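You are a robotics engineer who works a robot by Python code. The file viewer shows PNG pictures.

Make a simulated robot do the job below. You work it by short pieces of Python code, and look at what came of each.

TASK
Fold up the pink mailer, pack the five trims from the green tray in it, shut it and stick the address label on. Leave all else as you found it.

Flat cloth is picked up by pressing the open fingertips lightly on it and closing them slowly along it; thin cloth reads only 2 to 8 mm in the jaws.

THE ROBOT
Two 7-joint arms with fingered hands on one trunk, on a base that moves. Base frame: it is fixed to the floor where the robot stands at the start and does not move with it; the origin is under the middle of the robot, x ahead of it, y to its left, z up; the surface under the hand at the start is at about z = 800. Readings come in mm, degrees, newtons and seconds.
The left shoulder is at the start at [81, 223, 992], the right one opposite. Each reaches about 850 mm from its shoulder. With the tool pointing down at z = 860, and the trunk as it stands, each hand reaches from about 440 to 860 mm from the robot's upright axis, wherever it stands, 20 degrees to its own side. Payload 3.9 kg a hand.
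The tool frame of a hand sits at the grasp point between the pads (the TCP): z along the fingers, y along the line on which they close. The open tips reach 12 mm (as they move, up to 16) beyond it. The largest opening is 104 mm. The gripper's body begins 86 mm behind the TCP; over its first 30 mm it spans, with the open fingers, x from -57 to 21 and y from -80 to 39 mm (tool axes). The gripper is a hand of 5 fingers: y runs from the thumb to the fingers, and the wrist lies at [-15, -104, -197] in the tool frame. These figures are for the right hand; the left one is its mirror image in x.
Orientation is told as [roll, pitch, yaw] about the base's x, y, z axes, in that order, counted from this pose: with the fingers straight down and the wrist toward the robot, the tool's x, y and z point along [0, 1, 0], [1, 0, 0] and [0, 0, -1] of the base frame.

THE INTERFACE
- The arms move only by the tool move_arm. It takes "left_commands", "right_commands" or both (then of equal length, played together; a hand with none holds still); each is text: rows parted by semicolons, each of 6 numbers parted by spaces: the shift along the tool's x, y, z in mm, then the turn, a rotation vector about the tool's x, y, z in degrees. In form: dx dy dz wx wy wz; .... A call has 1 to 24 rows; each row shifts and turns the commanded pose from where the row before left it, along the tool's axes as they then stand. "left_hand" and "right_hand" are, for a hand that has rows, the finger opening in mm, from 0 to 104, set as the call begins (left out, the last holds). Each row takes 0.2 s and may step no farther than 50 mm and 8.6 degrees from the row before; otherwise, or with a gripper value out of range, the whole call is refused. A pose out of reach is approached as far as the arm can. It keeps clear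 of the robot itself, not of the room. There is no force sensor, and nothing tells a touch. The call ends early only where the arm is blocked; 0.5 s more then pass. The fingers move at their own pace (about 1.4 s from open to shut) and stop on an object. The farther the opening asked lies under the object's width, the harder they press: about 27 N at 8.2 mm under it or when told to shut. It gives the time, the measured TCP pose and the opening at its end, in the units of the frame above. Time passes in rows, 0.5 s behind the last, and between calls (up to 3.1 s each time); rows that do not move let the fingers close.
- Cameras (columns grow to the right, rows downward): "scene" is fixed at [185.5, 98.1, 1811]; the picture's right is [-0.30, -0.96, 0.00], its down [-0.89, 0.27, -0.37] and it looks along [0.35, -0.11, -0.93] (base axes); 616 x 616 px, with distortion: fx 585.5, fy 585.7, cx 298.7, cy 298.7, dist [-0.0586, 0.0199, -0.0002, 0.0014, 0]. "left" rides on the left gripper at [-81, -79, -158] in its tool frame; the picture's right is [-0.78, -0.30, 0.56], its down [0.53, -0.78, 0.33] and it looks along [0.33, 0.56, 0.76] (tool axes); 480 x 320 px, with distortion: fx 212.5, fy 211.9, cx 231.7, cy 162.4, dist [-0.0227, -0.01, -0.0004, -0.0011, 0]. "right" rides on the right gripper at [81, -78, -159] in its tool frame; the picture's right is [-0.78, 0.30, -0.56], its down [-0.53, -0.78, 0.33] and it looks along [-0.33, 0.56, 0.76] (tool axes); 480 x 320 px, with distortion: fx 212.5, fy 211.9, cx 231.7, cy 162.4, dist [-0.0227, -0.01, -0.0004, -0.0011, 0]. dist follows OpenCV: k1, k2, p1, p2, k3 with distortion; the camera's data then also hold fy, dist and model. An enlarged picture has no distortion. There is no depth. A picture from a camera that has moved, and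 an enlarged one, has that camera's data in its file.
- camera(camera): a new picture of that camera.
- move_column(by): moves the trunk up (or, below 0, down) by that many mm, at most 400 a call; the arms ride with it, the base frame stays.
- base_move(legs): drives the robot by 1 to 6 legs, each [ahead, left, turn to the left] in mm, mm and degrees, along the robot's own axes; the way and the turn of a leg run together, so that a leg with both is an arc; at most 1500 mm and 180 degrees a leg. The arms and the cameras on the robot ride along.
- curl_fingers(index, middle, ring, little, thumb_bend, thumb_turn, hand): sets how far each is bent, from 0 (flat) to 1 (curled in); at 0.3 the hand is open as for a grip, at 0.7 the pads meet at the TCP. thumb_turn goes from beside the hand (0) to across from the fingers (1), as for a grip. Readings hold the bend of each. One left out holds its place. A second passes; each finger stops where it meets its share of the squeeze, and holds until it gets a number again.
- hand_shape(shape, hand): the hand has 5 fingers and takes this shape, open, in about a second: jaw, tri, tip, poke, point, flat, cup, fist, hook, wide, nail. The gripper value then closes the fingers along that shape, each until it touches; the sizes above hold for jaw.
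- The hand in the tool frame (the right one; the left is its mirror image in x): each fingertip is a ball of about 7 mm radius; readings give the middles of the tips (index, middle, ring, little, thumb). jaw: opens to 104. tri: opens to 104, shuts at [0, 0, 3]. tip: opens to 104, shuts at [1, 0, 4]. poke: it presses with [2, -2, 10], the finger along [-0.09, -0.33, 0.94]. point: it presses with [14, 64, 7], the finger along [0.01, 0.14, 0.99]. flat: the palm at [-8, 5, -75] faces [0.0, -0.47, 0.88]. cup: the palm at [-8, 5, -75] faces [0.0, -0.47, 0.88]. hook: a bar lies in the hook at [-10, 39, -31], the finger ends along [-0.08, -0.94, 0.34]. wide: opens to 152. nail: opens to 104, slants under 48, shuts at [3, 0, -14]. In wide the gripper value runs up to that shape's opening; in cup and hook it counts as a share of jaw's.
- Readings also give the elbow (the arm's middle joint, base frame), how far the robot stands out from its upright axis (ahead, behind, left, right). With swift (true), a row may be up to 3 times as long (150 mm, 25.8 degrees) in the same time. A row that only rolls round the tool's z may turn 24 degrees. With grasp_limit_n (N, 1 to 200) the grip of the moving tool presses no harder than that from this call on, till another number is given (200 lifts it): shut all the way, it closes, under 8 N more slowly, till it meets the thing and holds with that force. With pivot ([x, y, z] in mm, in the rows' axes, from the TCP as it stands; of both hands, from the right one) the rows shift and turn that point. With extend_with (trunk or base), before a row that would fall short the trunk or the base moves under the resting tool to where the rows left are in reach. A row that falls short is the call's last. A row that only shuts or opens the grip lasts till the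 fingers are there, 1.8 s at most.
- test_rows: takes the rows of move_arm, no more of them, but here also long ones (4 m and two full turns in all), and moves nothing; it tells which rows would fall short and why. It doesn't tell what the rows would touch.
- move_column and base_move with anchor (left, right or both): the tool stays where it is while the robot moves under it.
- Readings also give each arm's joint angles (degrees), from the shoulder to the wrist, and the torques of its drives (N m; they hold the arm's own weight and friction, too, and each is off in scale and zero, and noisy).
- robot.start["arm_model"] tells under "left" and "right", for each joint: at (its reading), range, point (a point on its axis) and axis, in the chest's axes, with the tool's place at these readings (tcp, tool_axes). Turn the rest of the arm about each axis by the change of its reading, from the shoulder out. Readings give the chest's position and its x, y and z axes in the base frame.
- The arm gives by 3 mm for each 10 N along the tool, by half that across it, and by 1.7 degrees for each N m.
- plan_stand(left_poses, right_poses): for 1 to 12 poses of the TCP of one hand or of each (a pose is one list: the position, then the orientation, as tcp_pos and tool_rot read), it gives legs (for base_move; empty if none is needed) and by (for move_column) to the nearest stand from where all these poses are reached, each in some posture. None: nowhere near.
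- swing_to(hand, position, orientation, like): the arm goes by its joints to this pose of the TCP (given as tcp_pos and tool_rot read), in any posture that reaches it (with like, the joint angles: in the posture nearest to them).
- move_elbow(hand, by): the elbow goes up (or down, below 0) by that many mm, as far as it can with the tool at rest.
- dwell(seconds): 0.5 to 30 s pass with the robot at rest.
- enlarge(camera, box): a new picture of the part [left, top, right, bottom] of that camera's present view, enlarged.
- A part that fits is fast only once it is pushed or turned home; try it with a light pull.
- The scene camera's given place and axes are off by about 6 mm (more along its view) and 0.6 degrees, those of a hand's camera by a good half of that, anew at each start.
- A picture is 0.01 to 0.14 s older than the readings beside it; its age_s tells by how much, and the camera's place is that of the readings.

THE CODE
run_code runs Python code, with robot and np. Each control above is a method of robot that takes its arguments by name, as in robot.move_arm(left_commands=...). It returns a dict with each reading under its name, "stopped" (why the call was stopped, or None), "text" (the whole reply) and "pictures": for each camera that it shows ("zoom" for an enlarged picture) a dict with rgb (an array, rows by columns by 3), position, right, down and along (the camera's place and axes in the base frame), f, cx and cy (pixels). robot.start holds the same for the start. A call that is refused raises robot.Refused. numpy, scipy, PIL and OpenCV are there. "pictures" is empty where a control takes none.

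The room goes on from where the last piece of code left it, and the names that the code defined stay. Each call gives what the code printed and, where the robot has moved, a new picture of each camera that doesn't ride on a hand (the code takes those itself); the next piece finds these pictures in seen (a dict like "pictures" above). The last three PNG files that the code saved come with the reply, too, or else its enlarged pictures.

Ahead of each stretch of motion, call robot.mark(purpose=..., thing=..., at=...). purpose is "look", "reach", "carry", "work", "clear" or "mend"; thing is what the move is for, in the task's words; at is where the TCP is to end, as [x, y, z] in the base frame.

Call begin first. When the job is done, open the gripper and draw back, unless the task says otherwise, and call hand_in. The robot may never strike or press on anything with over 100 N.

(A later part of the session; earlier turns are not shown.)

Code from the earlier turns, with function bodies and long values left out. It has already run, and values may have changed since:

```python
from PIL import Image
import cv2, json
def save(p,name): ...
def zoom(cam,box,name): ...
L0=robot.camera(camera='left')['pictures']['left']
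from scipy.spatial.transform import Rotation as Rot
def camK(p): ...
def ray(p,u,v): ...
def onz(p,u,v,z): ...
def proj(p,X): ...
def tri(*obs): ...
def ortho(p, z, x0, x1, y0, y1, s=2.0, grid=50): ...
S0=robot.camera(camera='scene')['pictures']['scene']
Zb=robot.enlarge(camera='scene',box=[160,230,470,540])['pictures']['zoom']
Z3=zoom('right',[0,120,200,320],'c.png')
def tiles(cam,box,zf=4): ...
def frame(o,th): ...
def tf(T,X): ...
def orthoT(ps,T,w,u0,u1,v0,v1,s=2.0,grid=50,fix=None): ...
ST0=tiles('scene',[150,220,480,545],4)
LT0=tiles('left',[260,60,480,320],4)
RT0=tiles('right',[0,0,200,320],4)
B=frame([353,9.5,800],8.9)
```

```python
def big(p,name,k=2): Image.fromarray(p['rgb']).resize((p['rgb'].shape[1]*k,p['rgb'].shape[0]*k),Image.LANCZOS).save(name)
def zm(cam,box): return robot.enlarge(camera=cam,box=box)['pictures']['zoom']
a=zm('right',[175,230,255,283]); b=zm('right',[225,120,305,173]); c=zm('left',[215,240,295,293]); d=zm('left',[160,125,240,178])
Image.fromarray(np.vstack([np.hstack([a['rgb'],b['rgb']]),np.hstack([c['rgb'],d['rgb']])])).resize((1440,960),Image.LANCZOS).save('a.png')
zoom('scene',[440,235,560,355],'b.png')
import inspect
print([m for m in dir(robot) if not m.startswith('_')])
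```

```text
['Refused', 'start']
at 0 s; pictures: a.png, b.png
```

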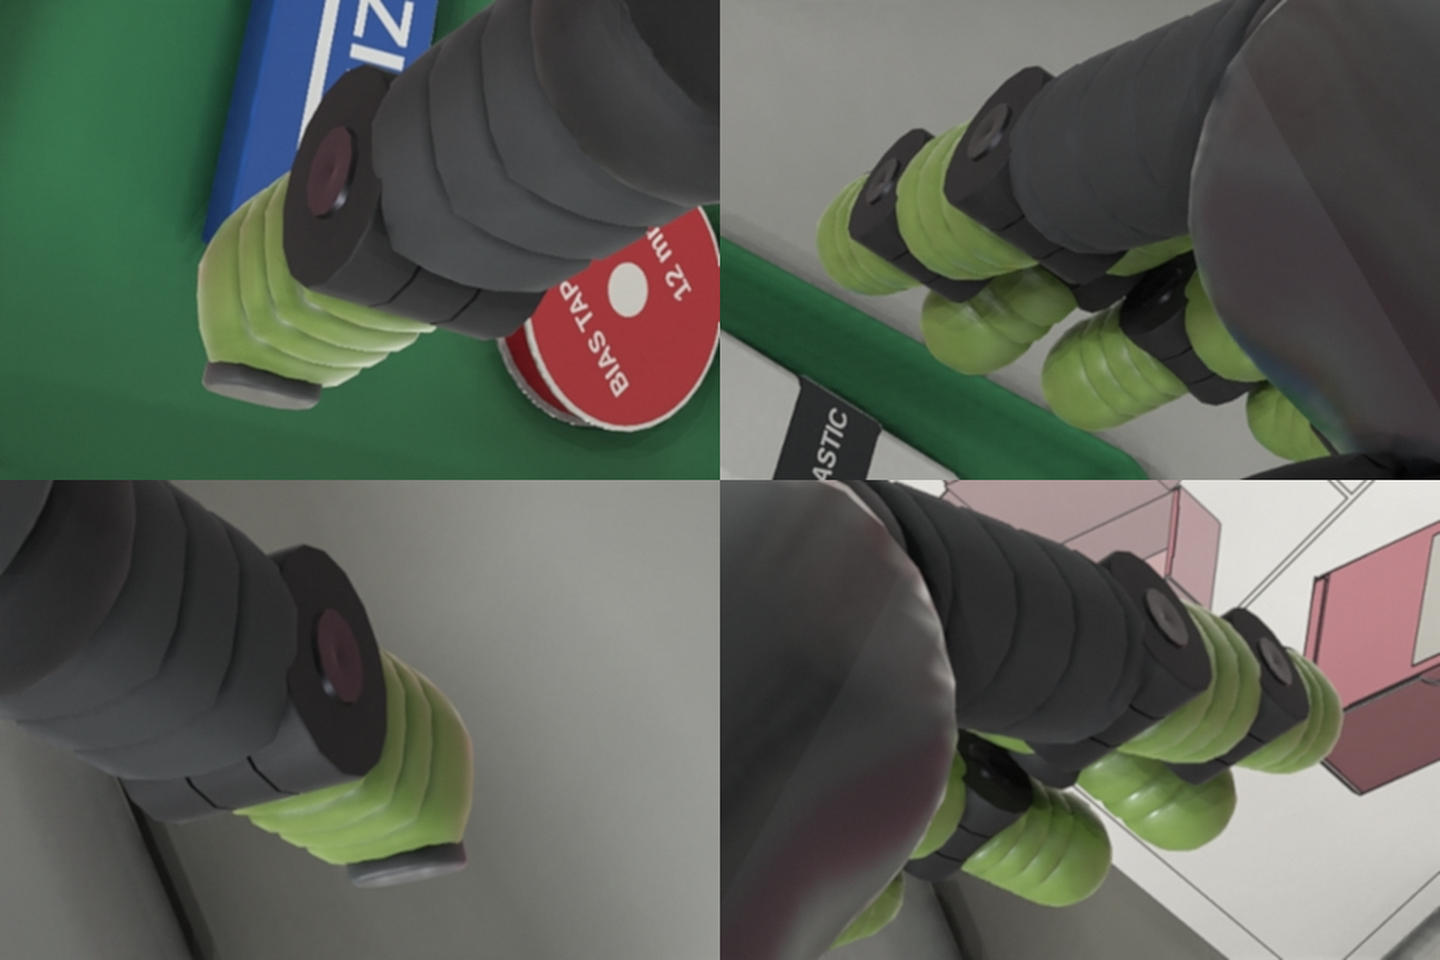

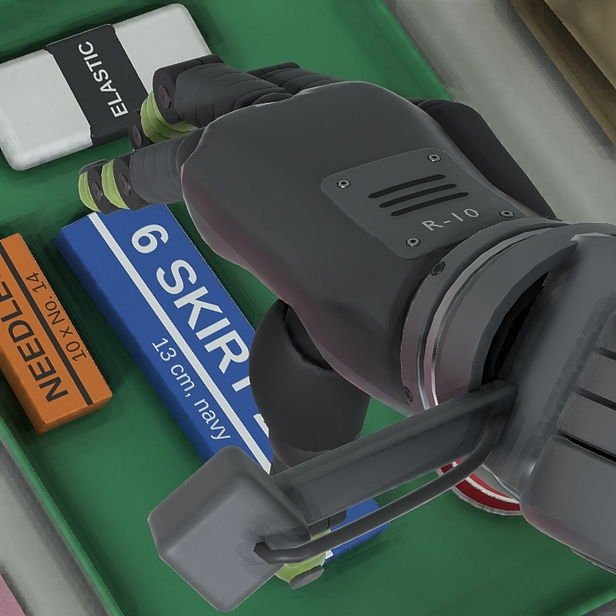

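```python
from scipy.optimize import least_squares
AM=robot.start['arm_model']
R00=np.array([[0,1,0],[1,0,0],[0,0,-1.]]).T
def rpy2R(r): return Rot.from_euler('xyz',r,degrees=True).as_matrix()@R00
def R2rpy(R): return Rot.from_matrix(R@R00.T).as_euler('xyz',degrees=True)
def rv(v): return cv2.Rodrigues(np.radians(np.array(v,float)))[0]
AMn={h:dict(at=np.array(AM[h]['at']),P=np.array(AM[h]['point']),A=np.array(AM[h]['axis'])/np.linalg.norm(AM[h]['axis'],axis=1)[:,None],tcp=np.array(AM[h]['tcp']),R=Rot.from_matrix(np.array(AM[h]['tool_axes']).T).as_matrix(),rng=np.array(AM[h]['range'])) for h in AM}
def fk(h,q,ch=None):
    m=AMn[h];R=np.eye(3);t=np.zeros(3);pts=[];axs=[]
    for i in range(7):
        pts.append(R@m['P'][i]+t);axs.append(R@m['A'][i])
        Ri=rv(m['A'][i]*(q[i]-m['at'][i]));t=t+R@(m['P'][i]-Ri@m['P'][i]);R=R@Ri
    p=R@m['tcp']+t;Rt=R@m['R'];pts=np.array(pts);axs=np.array(axs)
    if ch is not None:
        c,C=ch;p=C@p+c;Rt=C@Rt;pts=pts@C.T+c;axs=axs@C.T
    return p,Rt,pts,axs
def chest(r): return np.array(r['chest position']),np.array(r['chest axes']).T
def ik(h,p,R,ch,q0,it=60,center=0.0):
    q=np.array(q0,float);rng=AMn[h]['rng'];mid=rng.mean(1);half=(rng[:,1]-rng[:,0])/2
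    for k in range(it):
        pp,RR,pts,axs=fk(h,q,ch)
        e=np.r_[p-pp,200*cv2.Rodrigues(R@RR.T)[0].ravel()]
        J=np.vstack([np.cross(axs,pp-pts).T,200*axs.T])
        if np.linalg.norm(e)<0.2 and (center==0 or k>25): break
        Jp=J.T@np.linalg.inv(J@J.T+100*np.eye(6))
        dq=np.degrees(Jp@e)
        if center and k<25: dq+=(np.eye(7)-Jp@J)@(-center*((q-mid)/half)**7*20)
        dq*=min(1,20/max(np.abs(dq).max(),1e-9))
        q=np.clip(q+dq,rng[:,0],rng[:,1])
    marg=np.minimum(q-rng[:,0],rng[:,1]-q)
    return q,np.linalg.norm(e),marg.min(),pts
ch0=chest(robot.start)
for h in ('left','right'):
    p,R,pts,_=fk(h,robot.start[h+'_joint angles'],ch0); print(p,R2rpy(R),robot.start[h+'_tcp_pos'],pts[3],robot.start[h+'_elbow'], R.T@(pts[5]-p),R.T@(pts[6]-p))
def ori(psi,pitch=0,roll=0):
    # psi: heading of tool y; pitch>0: fingers point forward (along heading); roll about heading
    return rv([0,0,psi])@rv([roll,0,0])@rv([0,-pitch,0])@R00
qR=np.array(robot.start['right_joint angles'])
seeds=[qR,[30,60,0,90,60,-30,30],[60,30,-30,90,60,-30,30],[0,30,0,90,0,0,0],[20,80,20,100,100,-40,40]]
def best(h,p,R,ch):
    out=[]
    for s in seeds:
        q,e,m,pts=ik(h,np.array(p,float),R,ch,s,center=1)
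        out.append((e>1,-m if e<=1 else e,q,e,m,pts))
    out.sort(key=lambda x:x[:2]);return out[0][2:]
th=np.array([0,-60,2.])
for dz in (0,120):
  ch=(np.array([43.2,0,1002.4+dz]),ch0[1])
  for d in (500,560,620):
    print('d',d,'dz',dz)
    for name,tip,R in [('front0',[-145,-30,8],ori(0,50)),('front30',[-145,-30,8],ori(30,50)),('lid90',[200,-160,8],ori(90,50)),('lid50',[175,-145,8],ori(50,50)),('side90',[0,-260,8],ori(90,50)),('side90b',[0,-110,50],ori(90,10)),('down90',[0,-60,8],ori(90,0)),('down0',[-50,-60,8],ori(0,0))]:
        p=np.array(tip)+[d,0,800]-R@th
        q,e,m,pts=best('right',p,R,ch); print('  ',name,q.round(),round(e),round(m),'elbow',pts[3].round())
```

```text
[ 506.5  164.  1050.2] [-0. -0. -0.] [509.2, 164.4, 1048.4] [ 347.3  403.6 1051.4] [347.5, 407.5, 1050.1] [  14.9 -104.3 -197.3] [  14.9  -71.3 -153.3]
[ 401.8 -238.6 1035.5] [0. 0. 0.] [404.1, -237.1, 1034.3] [  82.7 -466.6 1214.4] [83.5, -465.9, 1214.1] [ -15.  -104.5 -197.2] [ -14.9  -71.3 -153.3]
d 500 dz 0
   front0 [ 19.   4. -65. 144. -64. -83.  34.] 19 0 elbow [ 114. -227.  667.]
   front30 [ 20.  25. -47. 144. -18. -62.  32.] 102 0 elbow [ 123. -349.  694.]
   lid90 [ 97.  21. -95.  22.   2.  87.  81.] 18 20 elbow [ 402. -268.  946.]
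   lid50 [ 61.  32. -31.  82. 100. -36. -49.] 0 55 elbow [ 297. -388.  810.]
   side90 [ 57.  58. -36.  84. -29.  77.  99.] 0 38 elbow [ 218. -493.  868.]
   side90b [ 85.  36. -54.  99. 103. -76. -32.] 0 39 elbow [ 342. -403.  913.]
   down90 [ 89.  27. -66.  96.  93. -74. -26.] 0 41 elbow [ 371. -356.  920.]
   down0 [102.  31. -85. 118.  53. -92.  85.] 0 23 elbow [ 371. -375.  983.]
d 560 dz 0
   front0 [ 19.  -1. -50. 140. -53. -72.  30.] 0 4 elbow [ 119. -199.  668.]
   front30 [-64. 147.  52. 144. -21. -84. 115.] 15 0 elbow [ 360. -388. 1038.]
   lid90 [ 86.  15. -26.  25. 116. -88. -87.] 65 23 elbow [ 402. -275.  959.]
   lid50 [ 68.  22. -26.  62. 101. -44. -61.] 0 45 elbow [ 339. -337.  828.]
   side90 [ 76.  52. -57.  67. -23.  81.  92.] 0 34 elbow [ 273. -471.  901.]
   side90b [ 88.  30. -55.  83. 103. -78. -41.] 0 37 elbow [ 364. -373.  923.]
   down90 [ 91.  22. -66.  80.  95. -76. -36.] 0 39 elbow [ 385. -327.  928.]
   down0 [ 95.  28. -76. 106.  49. -91.  72.] 0 24 elbow [ 376. -358.  949.]
d 620 dz 0
   front0 [ 29.   1. -44. 132. -44. -72.  33.] 0 12 elbow [ 174. -212.  679.]
   front30 [ 29.  13. -30. 136.   5. -54.  15.] 0 8 elbow [ 178. -288.  687.]
   lid90 [  99.   12. -106.    6.   13.   83.   80.] 104 4 elbow [ 392. -323.  970.]
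   lid50 [ 83.  11. -18.  28. 103. -52. -81.] 0 26 elbow [ 387. -279.  892.]
   side90 [ 89.  40. -72.  42. -16.  90.  86.] 0 25 elbow [ 334. -421.  928.]
   side90b [ 93.  22. -56.  63. 104. -82. -52.] 0 33 elbow [ 386. -331.  942.]
   down90 [ 94.  14. -65.  59.  97. -79. -49.] 0 36 elbow [ 399. -283.  943.]
   down0 [ 90.  22. -68.  91.  44. -89.  60.] 0 26 elbow [ 383. -330.  925.]
d 500 dz 120
   front0 [-12.   3. -46. 132. -79. -44.  56.] 0 12 elbow [ -51. -227.  812.]
   front30 [-11.  12. -30. 139.  -4. -23.   1.] 0 5 elbow [ -44. -282.  815.]
   lid90 [  84.   11.  -25.    6.  114.  -95. -107.] 41 4 elbow [ 365. -303.  971.]
   lid50 [ 82.  41. -92.  70.  32.  26.  43.] 0 55 elbow [ 321. -423. 1015.]
   side90 [ 60.  56. -59.  73. -20.  77.  76.] 0 38 elbow [ 227. -486.  983.]
   side90b [ 70.  36. -55.  98.  94. -69. -42.] 0 46 elbow [ 313. -403.  968.]
   down90 [ 75.  27. -67.  93.  83. -67. -33.] 0 48 elbow [ 345. -353.  970.]
   down0 [ 65.  27. -65. 115.  23. -95.  68.] 0 20 elbow [ 317. -354.  928.]
d 560 dz 120
   front0 [ -4.  -3. -38. 127. -67. -40.  46.] 0 17 elbow [ -10. -193.  799.]
   front30 [  2.  13. -28. 132.  -1. -27.   5.] 0 12 elbow [  26. -285.  796.]
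   lid90 [ 89.  21. -97.  23.   4.  80.  71.] 85 21 elbow [ 391. -266. 1017.]
   lid50 [ 86.  29. -96.  47.  27.  36.  55.] 0 45 elbow [ 359. -366. 1017.]
   side90 [ 72.  47. -69.  54. -17.  84.  74.] 0 31 elbow [ 285. -448.  990.]
   side90b [ 78.  31. -61.  82. 101. -69. -51.] 0 46 elbow [ 343. -378.  992.]
   down90 [ 78.  21. -66.  77.  88. -69. -44.] 0 44 elbow [ 364. -321.  981.]
   down0 [ 66.  23. -61. 102.  24. -90.  61.] 0 25 elbow [ 329. -334.  930.]
d 620 dz 120
   front0 [ 13.   4. -41. 120. -59. -51.  52.] 0 24 elbow [  87. -234.  785.]
   front30 [ 13.  13. -28. 123.   3. -28.   8.] 0 21 elbow [  90. -289.  792.]
   lid90 [  91.   19. -101.   22.    7.   78.   71.] 133 20 elbow [ 394. -259. 1023.]
   lid50 [  86.    7. -107.    2.   28.   56.   69.] 21 0 elbow [ 387. -295. 1021.]
   side90 [  80.   22.  -23.    7.  112. -108. -108.] 1 5 elbow [ 368. -336. 1004.]
   side90b [ 83.  23. -62.  62. 104. -72. -62.] 0 43 elbow [ 371. -335. 1011.]
   down90 [ 83.  12. -65.  55.  92. -71. -57.] 0 35 elbow [ 384. -275. 1001.]
   down0 [ 69.  18. -58.  88.  25. -83.  53.] 0 32 elbow [ 345. -309.  939.]
at 0 s; pictures: none, as the robot has not moved
```

```python
def show(r,hands=('left','right')):
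    print('t',r['time_s'],'stopped',r['stopped'])
    for h in hands:
        print(h,r[h+'_tcp_pos'],r[h+'_tool_rot'],'gap',r[h+'_finger_gap'],r[h+'_shape'],'bend',r[h+'_bend'],'\n  tips',r[h+'_fingertips'],'\n  q',r[h+'_joint angles'],'elb',r[h+'_elbow'],'\n  tq',r[h+'_joint torques'])
    print('base',r['robot x, y, heading'],'chest',r['chest position'],r['trunk travel left (down, up)'])
t=np.radians(8.9);V=np.array([[np.sin(t)/t,-(1-np.cos(t))/t],[(1-np.cos(t))/t,np.sin(t)/t]])
leg=np.linalg.solve(V,[-166.6,-71.8]);print(leg)
robot.mark(purpose='reach',thing='pink mailer',at=[272,-244,1114])
r=robot.base_move(legs=[[float(leg[0]),float(leg[1]),8.9]]);show(r)
r=robot.move_column(by=80);show(r);print(r['text'])
```

```text
[-171.8  -58.7]
t 2.2 stopped None
left [307.4, 168.5, 1047.5] [0.0, 0.2, 8.8] gap 103.6 jaw bend [0.3, 0.3, 0.3, 0.3, 0.3, 0.97] 
  tips [[-6.0, 58.3, 2.9], [11.6, 58.7, 3.9], [28.4, 60.5, 0.6], [42.4, 56.9, -19.2], [-0.6, -59.1, 1.8]] 
  q [114.1, 36.3, -51.7, 105.7, 73.0, -115.2, 58.2] elb [113.9, 380.9, 1049.7] 
  tq [14.87, -0.13, 5.95, -2.37, -0.45, 0.16, -0.03]
right [265.8, -245.5, 1032.8] [0.1, 0.3, 9.0] gap 103.6 jaw bend [0.3, 0.3, 0.3, 0.3, 0.3, 0.97] 
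  tips [[6.5, 58.2, 3.3], [-10.9, 58.9, 3.9], [-28.1, 59.1, 0.0], [-42.7, 56.9, -19.4], [-0.2, -59.3, 1.9]] 
  q [18.0, 130.4, 33.3, 125.4, 114.4, -66.2, 53.1] elb [-17.4, -518.3, 1216.2] 
  tq [6.83, 6.19, 4.36, -5.14, -0.51, 0.45, 0.01]
base [-171.4, -74.9, 8.5] chest [-126.6, -64.9, 1000.7] [-125.0, 266.0]
t 3.8 stopped None
left [308.7, 170.8, 1126.3] [0.0, 0.5, 8.9] gap 103.6 jaw bend [0.3, 0.3, 0.3, 0.3, 0.3, 0.97] 
  tips [[-6.0, 58.3, 2.9], [11.6, 58.7, 3.9], [28.4, 60.5, 0.6], [42.4, 56.9, -19.2], [-0.6, -59.1, 1.8]] 
  q [101.9, 32.6, -48.1, 100.0, 65.1, -115.3, 51.8] elb [95.8, 362.4, 1118.5] 
  tq [16.2, -0.05, 5.9, -1.98, -0.39, 0.23, -0.04]
right [267.7, -244.6, 1111.9] [-0.3, 0.1, 8.9] gap 103.6 jaw bend [0.3, 0.3, 0.3, 0.3, 0.3, 0.97] 
  tips [[6.5, 58.2, 3.3], [-10.9, 58.9, 3.9], [-28.1, 59.1, 0.0], [-42.7, 56.9, -19.4], [-0.2, -59.3, 1.9]] 
  q [6.0, 134.7, 30.7, 121.9, 112.8, -60.0, 51.8] elb [-30.3, -504.5, 1320.6] 
  tq [7.79, 5.14, 4.81, -5.26, -0.46, 0.44, -0.03]
base [-171.3, -74.9, 8.5] chest [-161.3, -71.0, 1086.0] [-205.0, 186.0]
time_s: 3.8
left_tcp_pos: [308.7, 170.8, 1126.3]
left_tool_rot: [0.0, 0.5, 8.9]
left_finger_gap: 103.6
left_shape: jaw
left_bend: [0.3, 0.3, 0.3, 0.3, 0.3, 0.97]
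left_fingertips: [[-6.0, 58.3, 2.9], [11.6, 58.7, 3.9], [28.4, 60.5, 0.6], [42.4, 56.9, -19.2], [-0.6, -59.1, 1.8]]
left_joint angles: [101.9, 32.6, -48.1, 100.0, 65.1, -115.3, 51.8]
left_joint torques: [16.2, -0.05, 5.9, -1.98, -0.39, 0.23, -0.04]
left_elbow: [95.8, 362.4, 1118.5]
right_tcp_pos: [267.7, -244.6, 1111.9]
right_tool_rot: [-0.3, 0.1, 8.9]
right_finger_gap: 103.6
right_shape: jaw
right_bend: [0.3, 0.3, 0.3, 0.3, 0.3, 0.97]
right_fingertips: [[6.5, 58.2, 3.3], [-10.9, 58.9, 3.9], [-28.1, 59.1, 0.0], [-42.7, 56.9, -19.4], [-0.2, -59.3, 1.9]]
right_joint angles: [6.0, 134.7, 30.7, 121.9, 112.8, -60.0, 51.8]
right_joint torques: [7.79, 5.14, 4.81, -5.26, -0.46, 0.44, -0.03]
right_elbow: [-30.3, -504.5, 1320.6]
trunk travel left (down, up): [-205.0, 186.0]
robot x, y, heading: [-171.3, -74.9, 8.5]
stands out: [587.0, 413.0, 466.0, 529.0]
chest position: [-161.3, -71.0, 1086.0]
chest axes: [[0.9797, 0.1532, -0.129], [-0.1545, 0.988, 0.0004], [0.1275, 0.0195, 0.9916]]
at 4 s; pictures: scene
```

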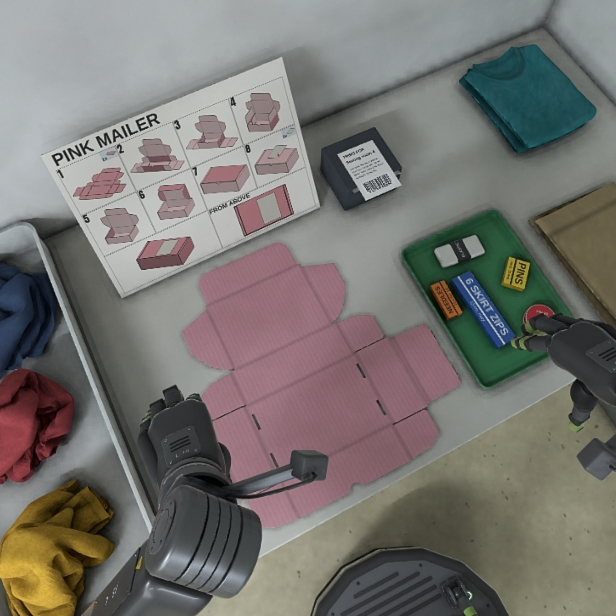

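```python
r1=r
L1=robot.camera(camera='left')['pictures']['left']; R1=robot.camera(camera='right')['pictures']['right']
LT1=tiles('left',[230,0,480,320],4); RT1=tiles('right',[0,0,250,320],4)
ST1=tiles('scene',[130,220,616,545],4)
Image.fromarray(np.hstack([L1['rgb'],R1['rgb']])).resize((1920,640),Image.LANCZOS).save('a.png')
a=zm('scene',[505,310,616,450]); b=zm('scene',[125,370,235,480])
Image.fromarray(np.hstack([a['rgb'],b['rgb']])).save('b.png')
ZS_R,ZS_L=a,b
def tipsW(r,h):
    R=rpy2R(r[h+'_tool_rot']);return np.array(r[h+'_fingertips'])@R.T+np.array(r[h+'_tcp_pos'])
print(proj(a,tipsW(r1,'right')),proj(b,tipsW(r1,'left')),a['rgb'].shape)
Image.fromarray(np.hstack([orthoT(LT1,B,2,-160,360,-280,280,1.6),orthoT(RT1,B,2,-160,360,-280,280,1.6)])).save('c.png')
```

```text
[[133.4 107.9]
 [181.2  81.6]
 [234.8  52.1]
 [307.1  14.9]
 [394.7 459.9]] [[383.1 130.8]
 [307.4 165.7]
 [228.1 189.3]
 [150.4 214.5]
 [576.4 654.2]] (616, 616, 3)
at 4 s; pictures: a.png, b.png, c.png
```

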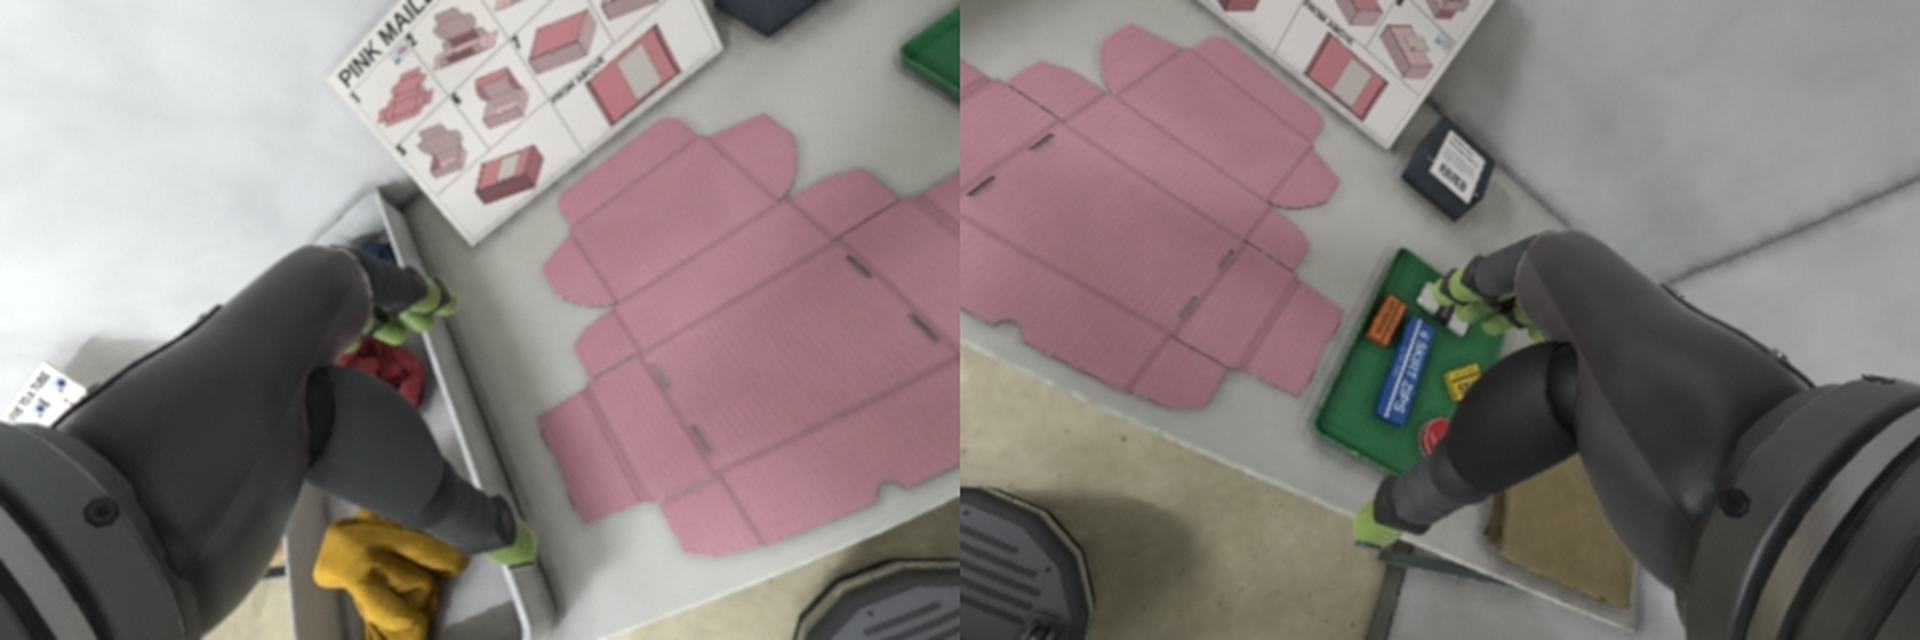

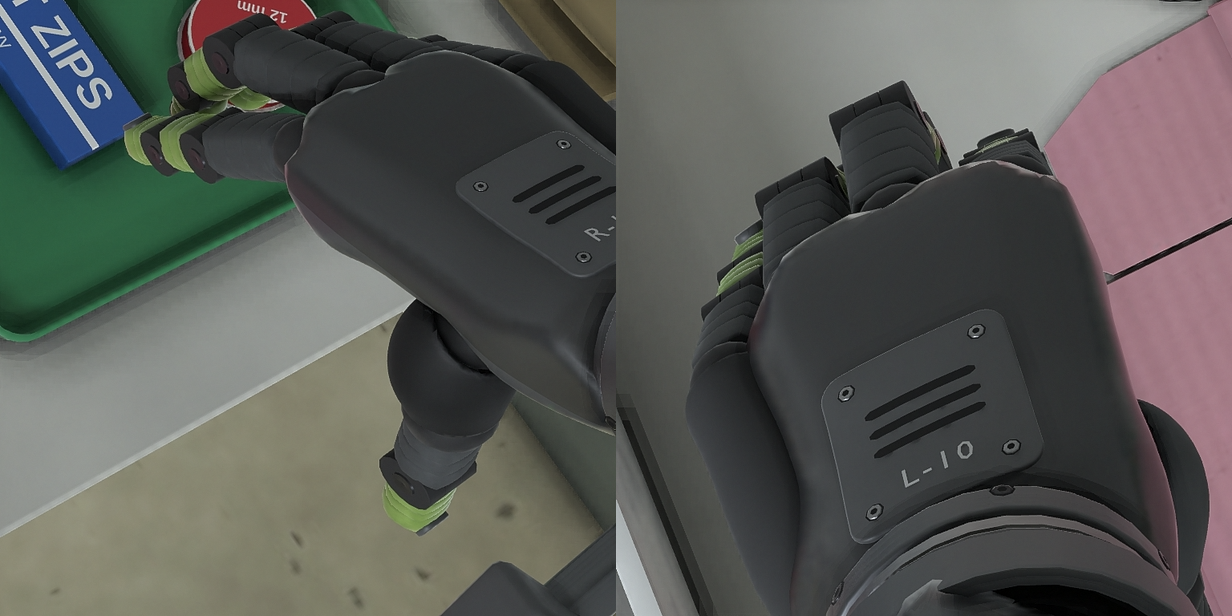

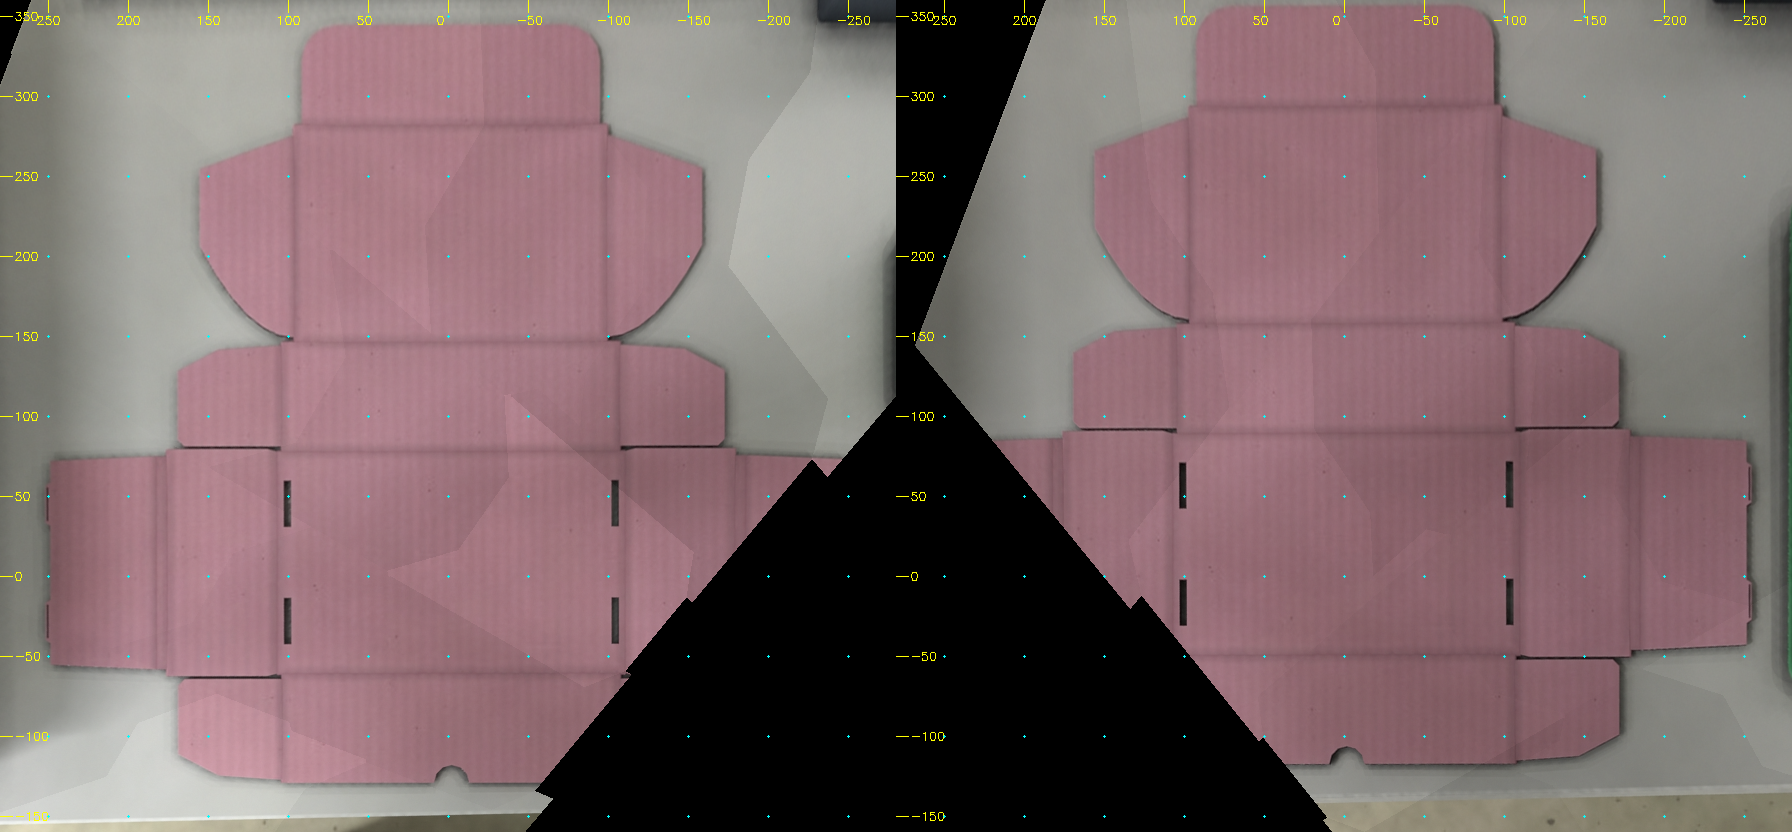

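```python
def red(im): 
    f=im.astype(np.float32); return (f[...,0]-f[...,1])/(f.sum(2)+30)
s=3.0
ref=orthoT(ST0,B,2,-170,380,-290,290,s,grid=0); 
feats=[(1085.5,290),(1085.5,408),(938,224),(1122,602),(1062,570),(1122,712),(1140,725),(1322,741),(1323,1058),(1142,1076),(1124,1085),(1125,1200),(1066,1232),(953,775),(953,845),(954,957),(954,1027),(443,776),(443,847),(443,959),(443,1029),(272,604),(335,574),(273,716),(254,728),(75,746),(75,1063),(255,1079),(274,1090),(274,1203),(336,1235),(905,85),(484,85)]
FB=np.array([[360-i/2.5,280-j/2.5] for j,i in feats])
def match(ps,T=B,guess=(0,0),rad=14,pts=FB):
    im=orthoT(ps,T,2,-170,380,-290,290,s,grid=0);A=red(ref);Bm=red(im);valid=im.sum(2)>0;out=[]
    hp=int(8*s);sr=int(rad*s)
    for k,(u,v) in enumerate(pts):
        i,j=int(round((380-u)*s)),int(round((290-v)*s));i2,j2=int(i-guess[0]*s),int(j-guess[1]*s)
        if i2-hp-sr<0 or j2-hp-sr<0: continue
        t=A[i-hp:i+hp+1,j-hp:j+hp+1];w=Bm[i2-hp-sr:i2+hp+sr+1,j2-hp-sr:j2+hp+sr+1]
        if w.shape[0]<2*(hp+sr) or w.shape[1]<2*(hp+sr): continue
        c=cv2.matchTemplate(w,t,cv2.TM_CCOEFF_NORMED);_,mx,_,(x,y)=cv2.minMaxLoc(c)
        if mx<0.85 or x in(0,c.shape[1]-1) or y in (0,c.shape[0]-1): continue
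        ii,jj=i2-sr+y,j2-sr+x
        if not valid[ii-hp:ii+hp+1,jj-hp:jj+hp+1].all(): continue
        dx=(c[y,x+1]-c[y,x-1])/(2*(2*c[y,x]-c[y,x+1]-c[y,x-1]));dy=(c[y+1,x]-c[y-1,x])/(2*(2*c[y,x]-c[y+1,x]-c[y-1,x]))
        out.append((k,tf(T,[u-(ii+dy-i)/s,v-(jj+dx-j)/s,2])))
    return out
VIEWS=[]  # (cam, pose dict, [(k, dir in camera frame)])
def addview(cam,p,ms):
    K,d,R,c=camK(p); VIEWS.append((cam,R,c,[(k,(R@(X-c))/np.linalg.norm(X-c)) for k,X in ms])); print(cam,len(ms))
addview('scene',ST0[0],[(k,tf(B,[u,v,2])) for k,(u,v) in enumerate(FB)])
addview('left',LT0[0],match(LT0,guess=(9,-2),rad=7));addview('right',RT0[0],match(RT0,guess=(19,-3),rad=7))
addview('left',LT1[0],match(LT1,guess=(10,-3),rad=7));addview('right',RT1[0],match(RT1,guess=(21,-2),rad=7))
# direct observations of known points: (cam, picture, pixel, world point, sigma mm)
DIRECT=[('scene',ZS_R,(413,508),tipsW(r1,'right')[4],1.5),('scene',ZS_R,(147,138),tipsW(r1,'right')[0],1.5)]
def corr(R,c,x):  # x: 3 shift (camera axes), 3 turn deg (camera axes)
    return rv(x[3:6]).T@R, c+R.T@x[:3]
CI={'scene':0,'left':6,'right':12}
def BA(verbose=True):
    n=len(FB);nv=len(VIEWS)
    def res(x):
        out=[];z=x[18];P=np.c_[x[19:19+2*n].reshape(n,2),np.full(n,z)];vx=x[19+2*n:].reshape(nv,6)
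        for iv,(cam,R,c,obs) in enumerate(VIEWS):
            R2,c2=corr(R,c,x[CI[cam]:CI[cam]+6]+(vx[iv] if cam!='scene' else 0))
            ks=[k for k,_ in obs];D=np.array([d for _,d in obs])@R2;Y=P[ks]-c2
            out.append(np.cross(D,Y).ravel()/0.35)
        for cam,p,(u,v),X,sg in DIRECT:
            K,d,R,c=camK(p);_,rr=ray(p,u,v);R2,c2=corr(R,c,x[CI[cam]:CI[cam]+6]);out.append(np.cross(R2.T@(R@rr),X-c2)/sg)
        out+= [x[0:3]/[5,5,8],x[3:6]/0.5,x[6:9]/3,x[9:12]/0.35,x[12:15]/3,x[15:18]/0.35,(vx[:,:3]/0.6).ravel(),(vx[:,3:]/0.1).ravel(),[(z-802)/10]]
        return np.concatenate(out)
    x0=np.r_[np.zeros(18),802,tf(B,np.c_[FB,np.zeros(n)])[:,:2].ravel(),np.zeros(6*nv)]
    o=least_squares(res,x0,loss='soft_l1',f_scale=2);x=o.x
    cov=np.linalg.inv(o.jac.T@o.jac);sd=np.sqrt(np.diag(cov))
    P=x[19:19+2*n].reshape(n,2)
    if verbose:
        with np.printoptions(precision=2):
            print('scene',x[:6],'\nleft',x[6:12],'\nright',x[12:18],'\nz',x[18],sd[18],'rms',np.sqrt(np.mean(o.fun**2)),'sd xy',sd[19+26:19+28]);print(x[19+2*n:].reshape(nv,6))
    return x,P
xba,PW=BA()
CAL={c:xba[i:i+6] for c,i in CI.items()}
c0=PW[13:21].mean(0);dv=PW[17:21].mean(0)-PW[13:17].mean(0);print(c0,np.degrees(np.arctan2(-dv[0],dv[1])),np.linalg.norm(dv))
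```

```text
scene 33
left 12
right 19
left 27
right 23
scene [ 1.37 -3.06  6.69  0.51 -0.2   0.01] 
left [ 0.06 -4.01  2.5  -0.12  0.05 -0.08] 
right [ 0.53  3.05 -3.11 -0.05 -0.24 -0.15] 
z 806.4034585693948 2.668900402146085 rms 0.3216911809491233 sd xy [1.7  1.65]
[[-0.   -0.   -0.    0.    0.    0.  ]
 [ 0.02 -0.05  0.1   0.02  0.01  0.04]
 [ 0.03 -0.1  -0.25  0.04 -0.    0.03]
 [-0.02 -0.08 -0.   -0.03 -0.01 -0.05]
 [-0.01  0.22  0.14 -0.04 -0.02 -0.04]]
[365.    8.7] 9.177567304091207 202.52522671734212
at 4 s; pictures: none, as the robot has not moved
```

```python
def fixp(cam,p):
    q=dict(p);K,d,R,c=camK(p);R2,c2=corr(R,c,CAL[cam]);q['right'],q['down'],q['along']=R2;q['position']=c2;return q
def zf(cam,box): return fixp(cam,zm(cam,[int(b) for b in box]))
def cf(cam): return fixp(cam,robot.camera(camera=cam)['pictures'][cam])
def balls(p,X,rad=7,k=1.5,col=(255,0,0)):
    im=cv2.resize(np.ascontiguousarray(p['rgb']),None,fx=k,fy=k,interpolation=cv2.INTER_CUBIC)
    for x in X:
        d=x-p['position'];d/=np.linalg.norm(d);e1=np.cross(d,[0.3,0.5,0.1]);e1/=np.linalg.norm(e1);e2=np.cross(d,e1)
        t=np.linspace(0,2*np.pi,40);uv=(proj(p,x+rad*(np.outer(np.cos(t),e1)+np.outer(np.sin(t),e2)))+0.5)*k-0.5
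        cv2.polylines(im,[np.round(uv).astype(np.int32)],True,col,1,cv2.LINE_AA)
    return im
a=zf('right',[175,230,255,283]); b=zf('right',[225,120,305,173]); c=zf('left',[215,240,295,293]); d=zf('left',[160,125,240,178])
tr,tl=tipsW(r1,'right'),tipsW(r1,'left')
Image.fromarray(np.vstack([np.hstack([balls(a,tr),balls(b,tr)]),np.hstack([balls(c,tl),balls(d,tl)])])).save('a.png')
Image.fromarray(np.hstack([balls(fixp('scene',ZS_R),tr),balls(fixp('scene',ZS_L),tl)])).save('b.png')
HZ=(a,b,c,d)
```

```text
at 4 s; pictures: a.png, b.png
```

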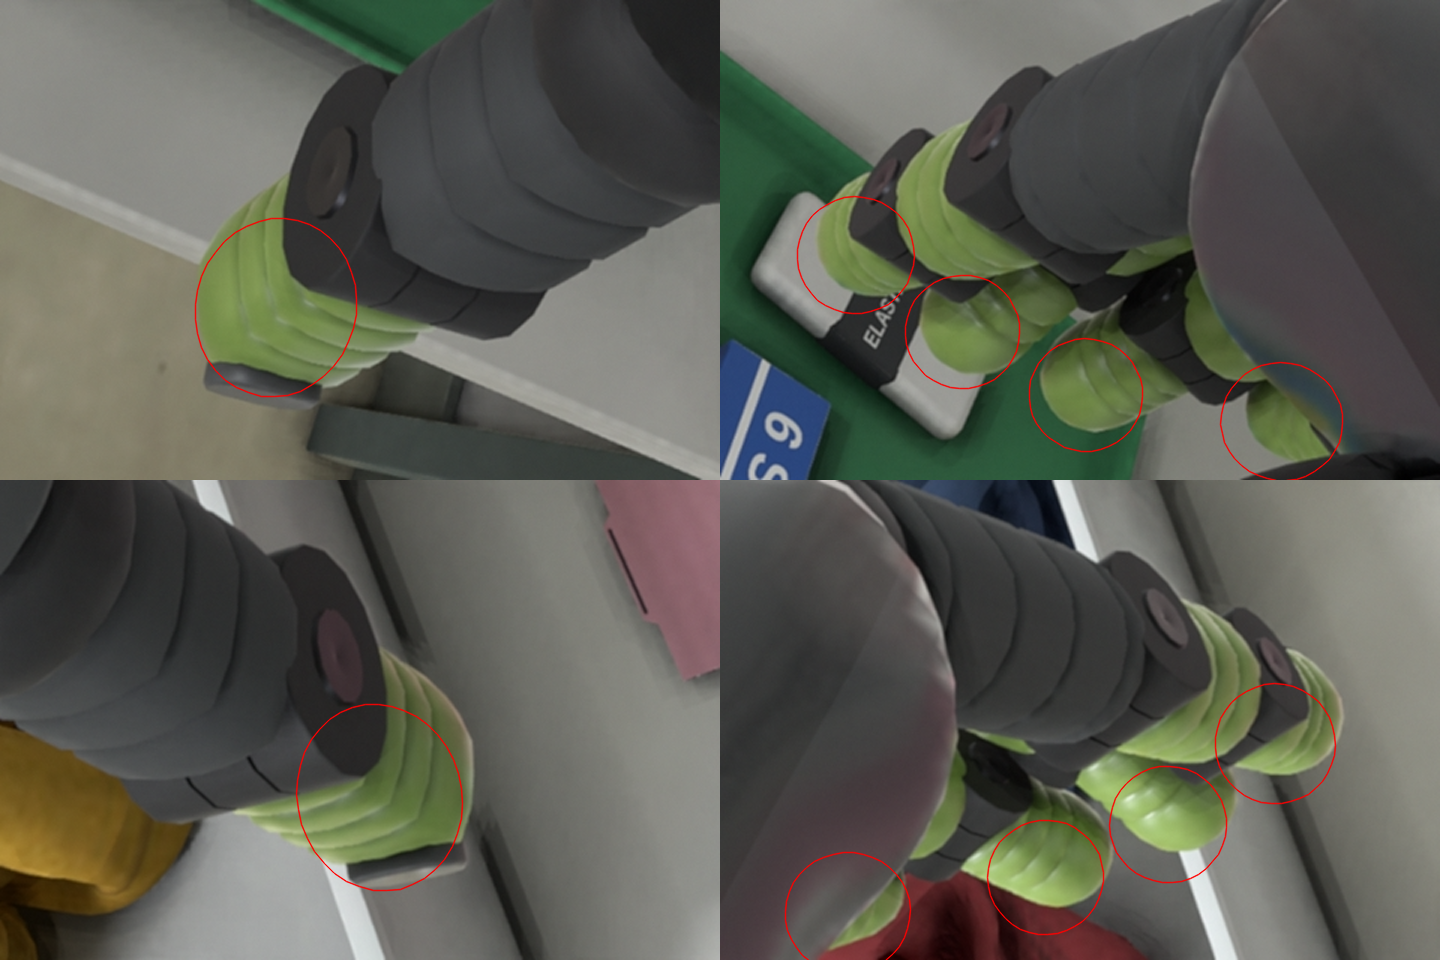

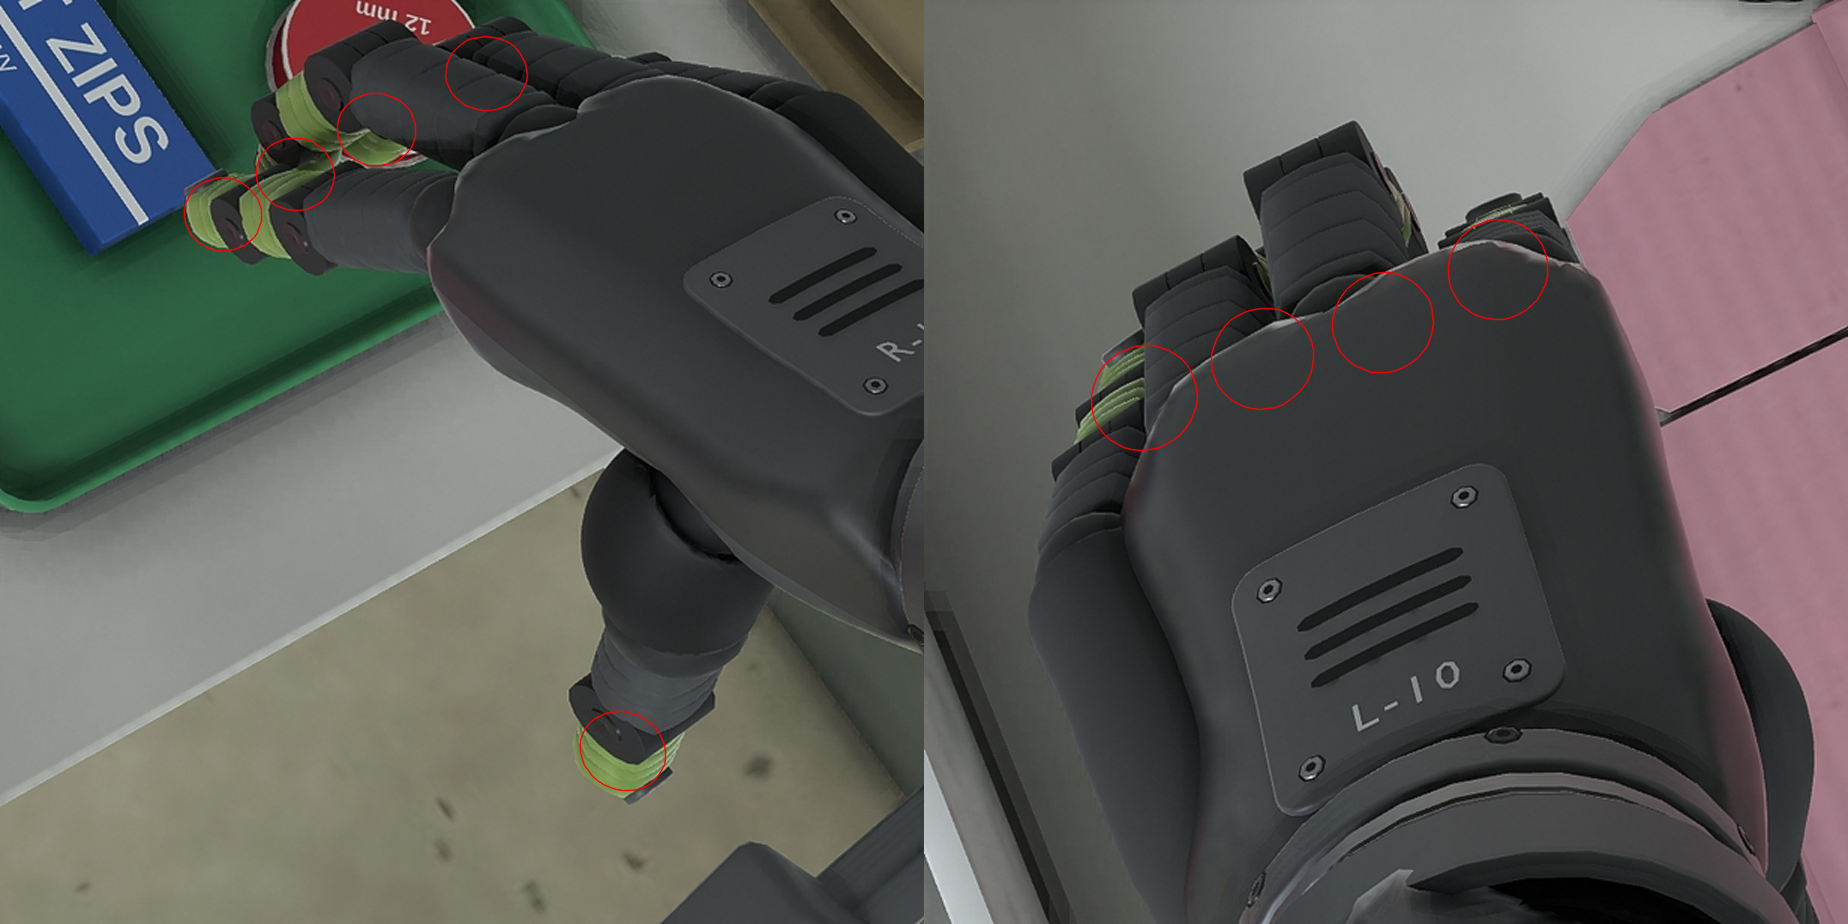

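```python
b0=zm('right',[225,120,305,173]); d0=zm('left',[160,125,240,178])
for (u,v),k in [((864,247),0),((969,327),1),((1090,383),2)]: DIRECT.append(('right',b0,((u-720)/1.5,v/1.5),tr[k],1.0))
for (u,v),k in [((1293,723),0),((1180,803),1),((1058,855),2)]: DIRECT.append(('left',d0,((u-720)/1.5,(v-480)/1.5),tl[k],1.0))
DIRECT[0]=('scene',ZS_R,(622/1.5,757/1.5),tr[4],1.0);DIRECT[1]=('scene',ZS_R,(218/1.5,212/1.5),tr[0],1.0)
xba,PW=BA();CAL={c:xba[i:i+6] for c,i in CI.items()}
c0=PW[13:21].mean(0);dv=PW[17:21].mean(0)-PW[13:17].mean(0);print(c0,np.degrees(np.arctan2(-dv[0],dv[1])),np.linalg.norm(dv))
a=zf('right',[165,195,275,290]);s_=zf('scene',[550,375,610,435])
big(a,'a.png',3);big(s_,'b.png',2)
TA,TS=a,s_
```

```text
scene [ 1.21 -4.18  4.16  0.36 -0.27 -0.1 ] 
left [-1.25 -2.14  2.05 -0.22  0.02 -0.17] 
right [-0.02  4.02 -3.95  0.02 -0.32 -0.23] 
z 805.5521365232737 2.1105312289595166 rms 0.33245490429563007 sd xy [1.27 0.66]
[[-0.   -0.   -0.   -0.    0.    0.  ]
 [ 0.18 -0.12  0.27  0.03  0.02  0.04]
 [-0.05 -0.39 -0.17  0.06 -0.01  0.02]
 [ 0.07 -0.2  -0.17 -0.02  0.01 -0.05]
 [ 0.1   0.16  0.04 -0.02 -0.01 -0.05]]
[363.6  10. ] 9.294714122339848 203.1433379682379
at 4 s; pictures: a.png, b.png
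```

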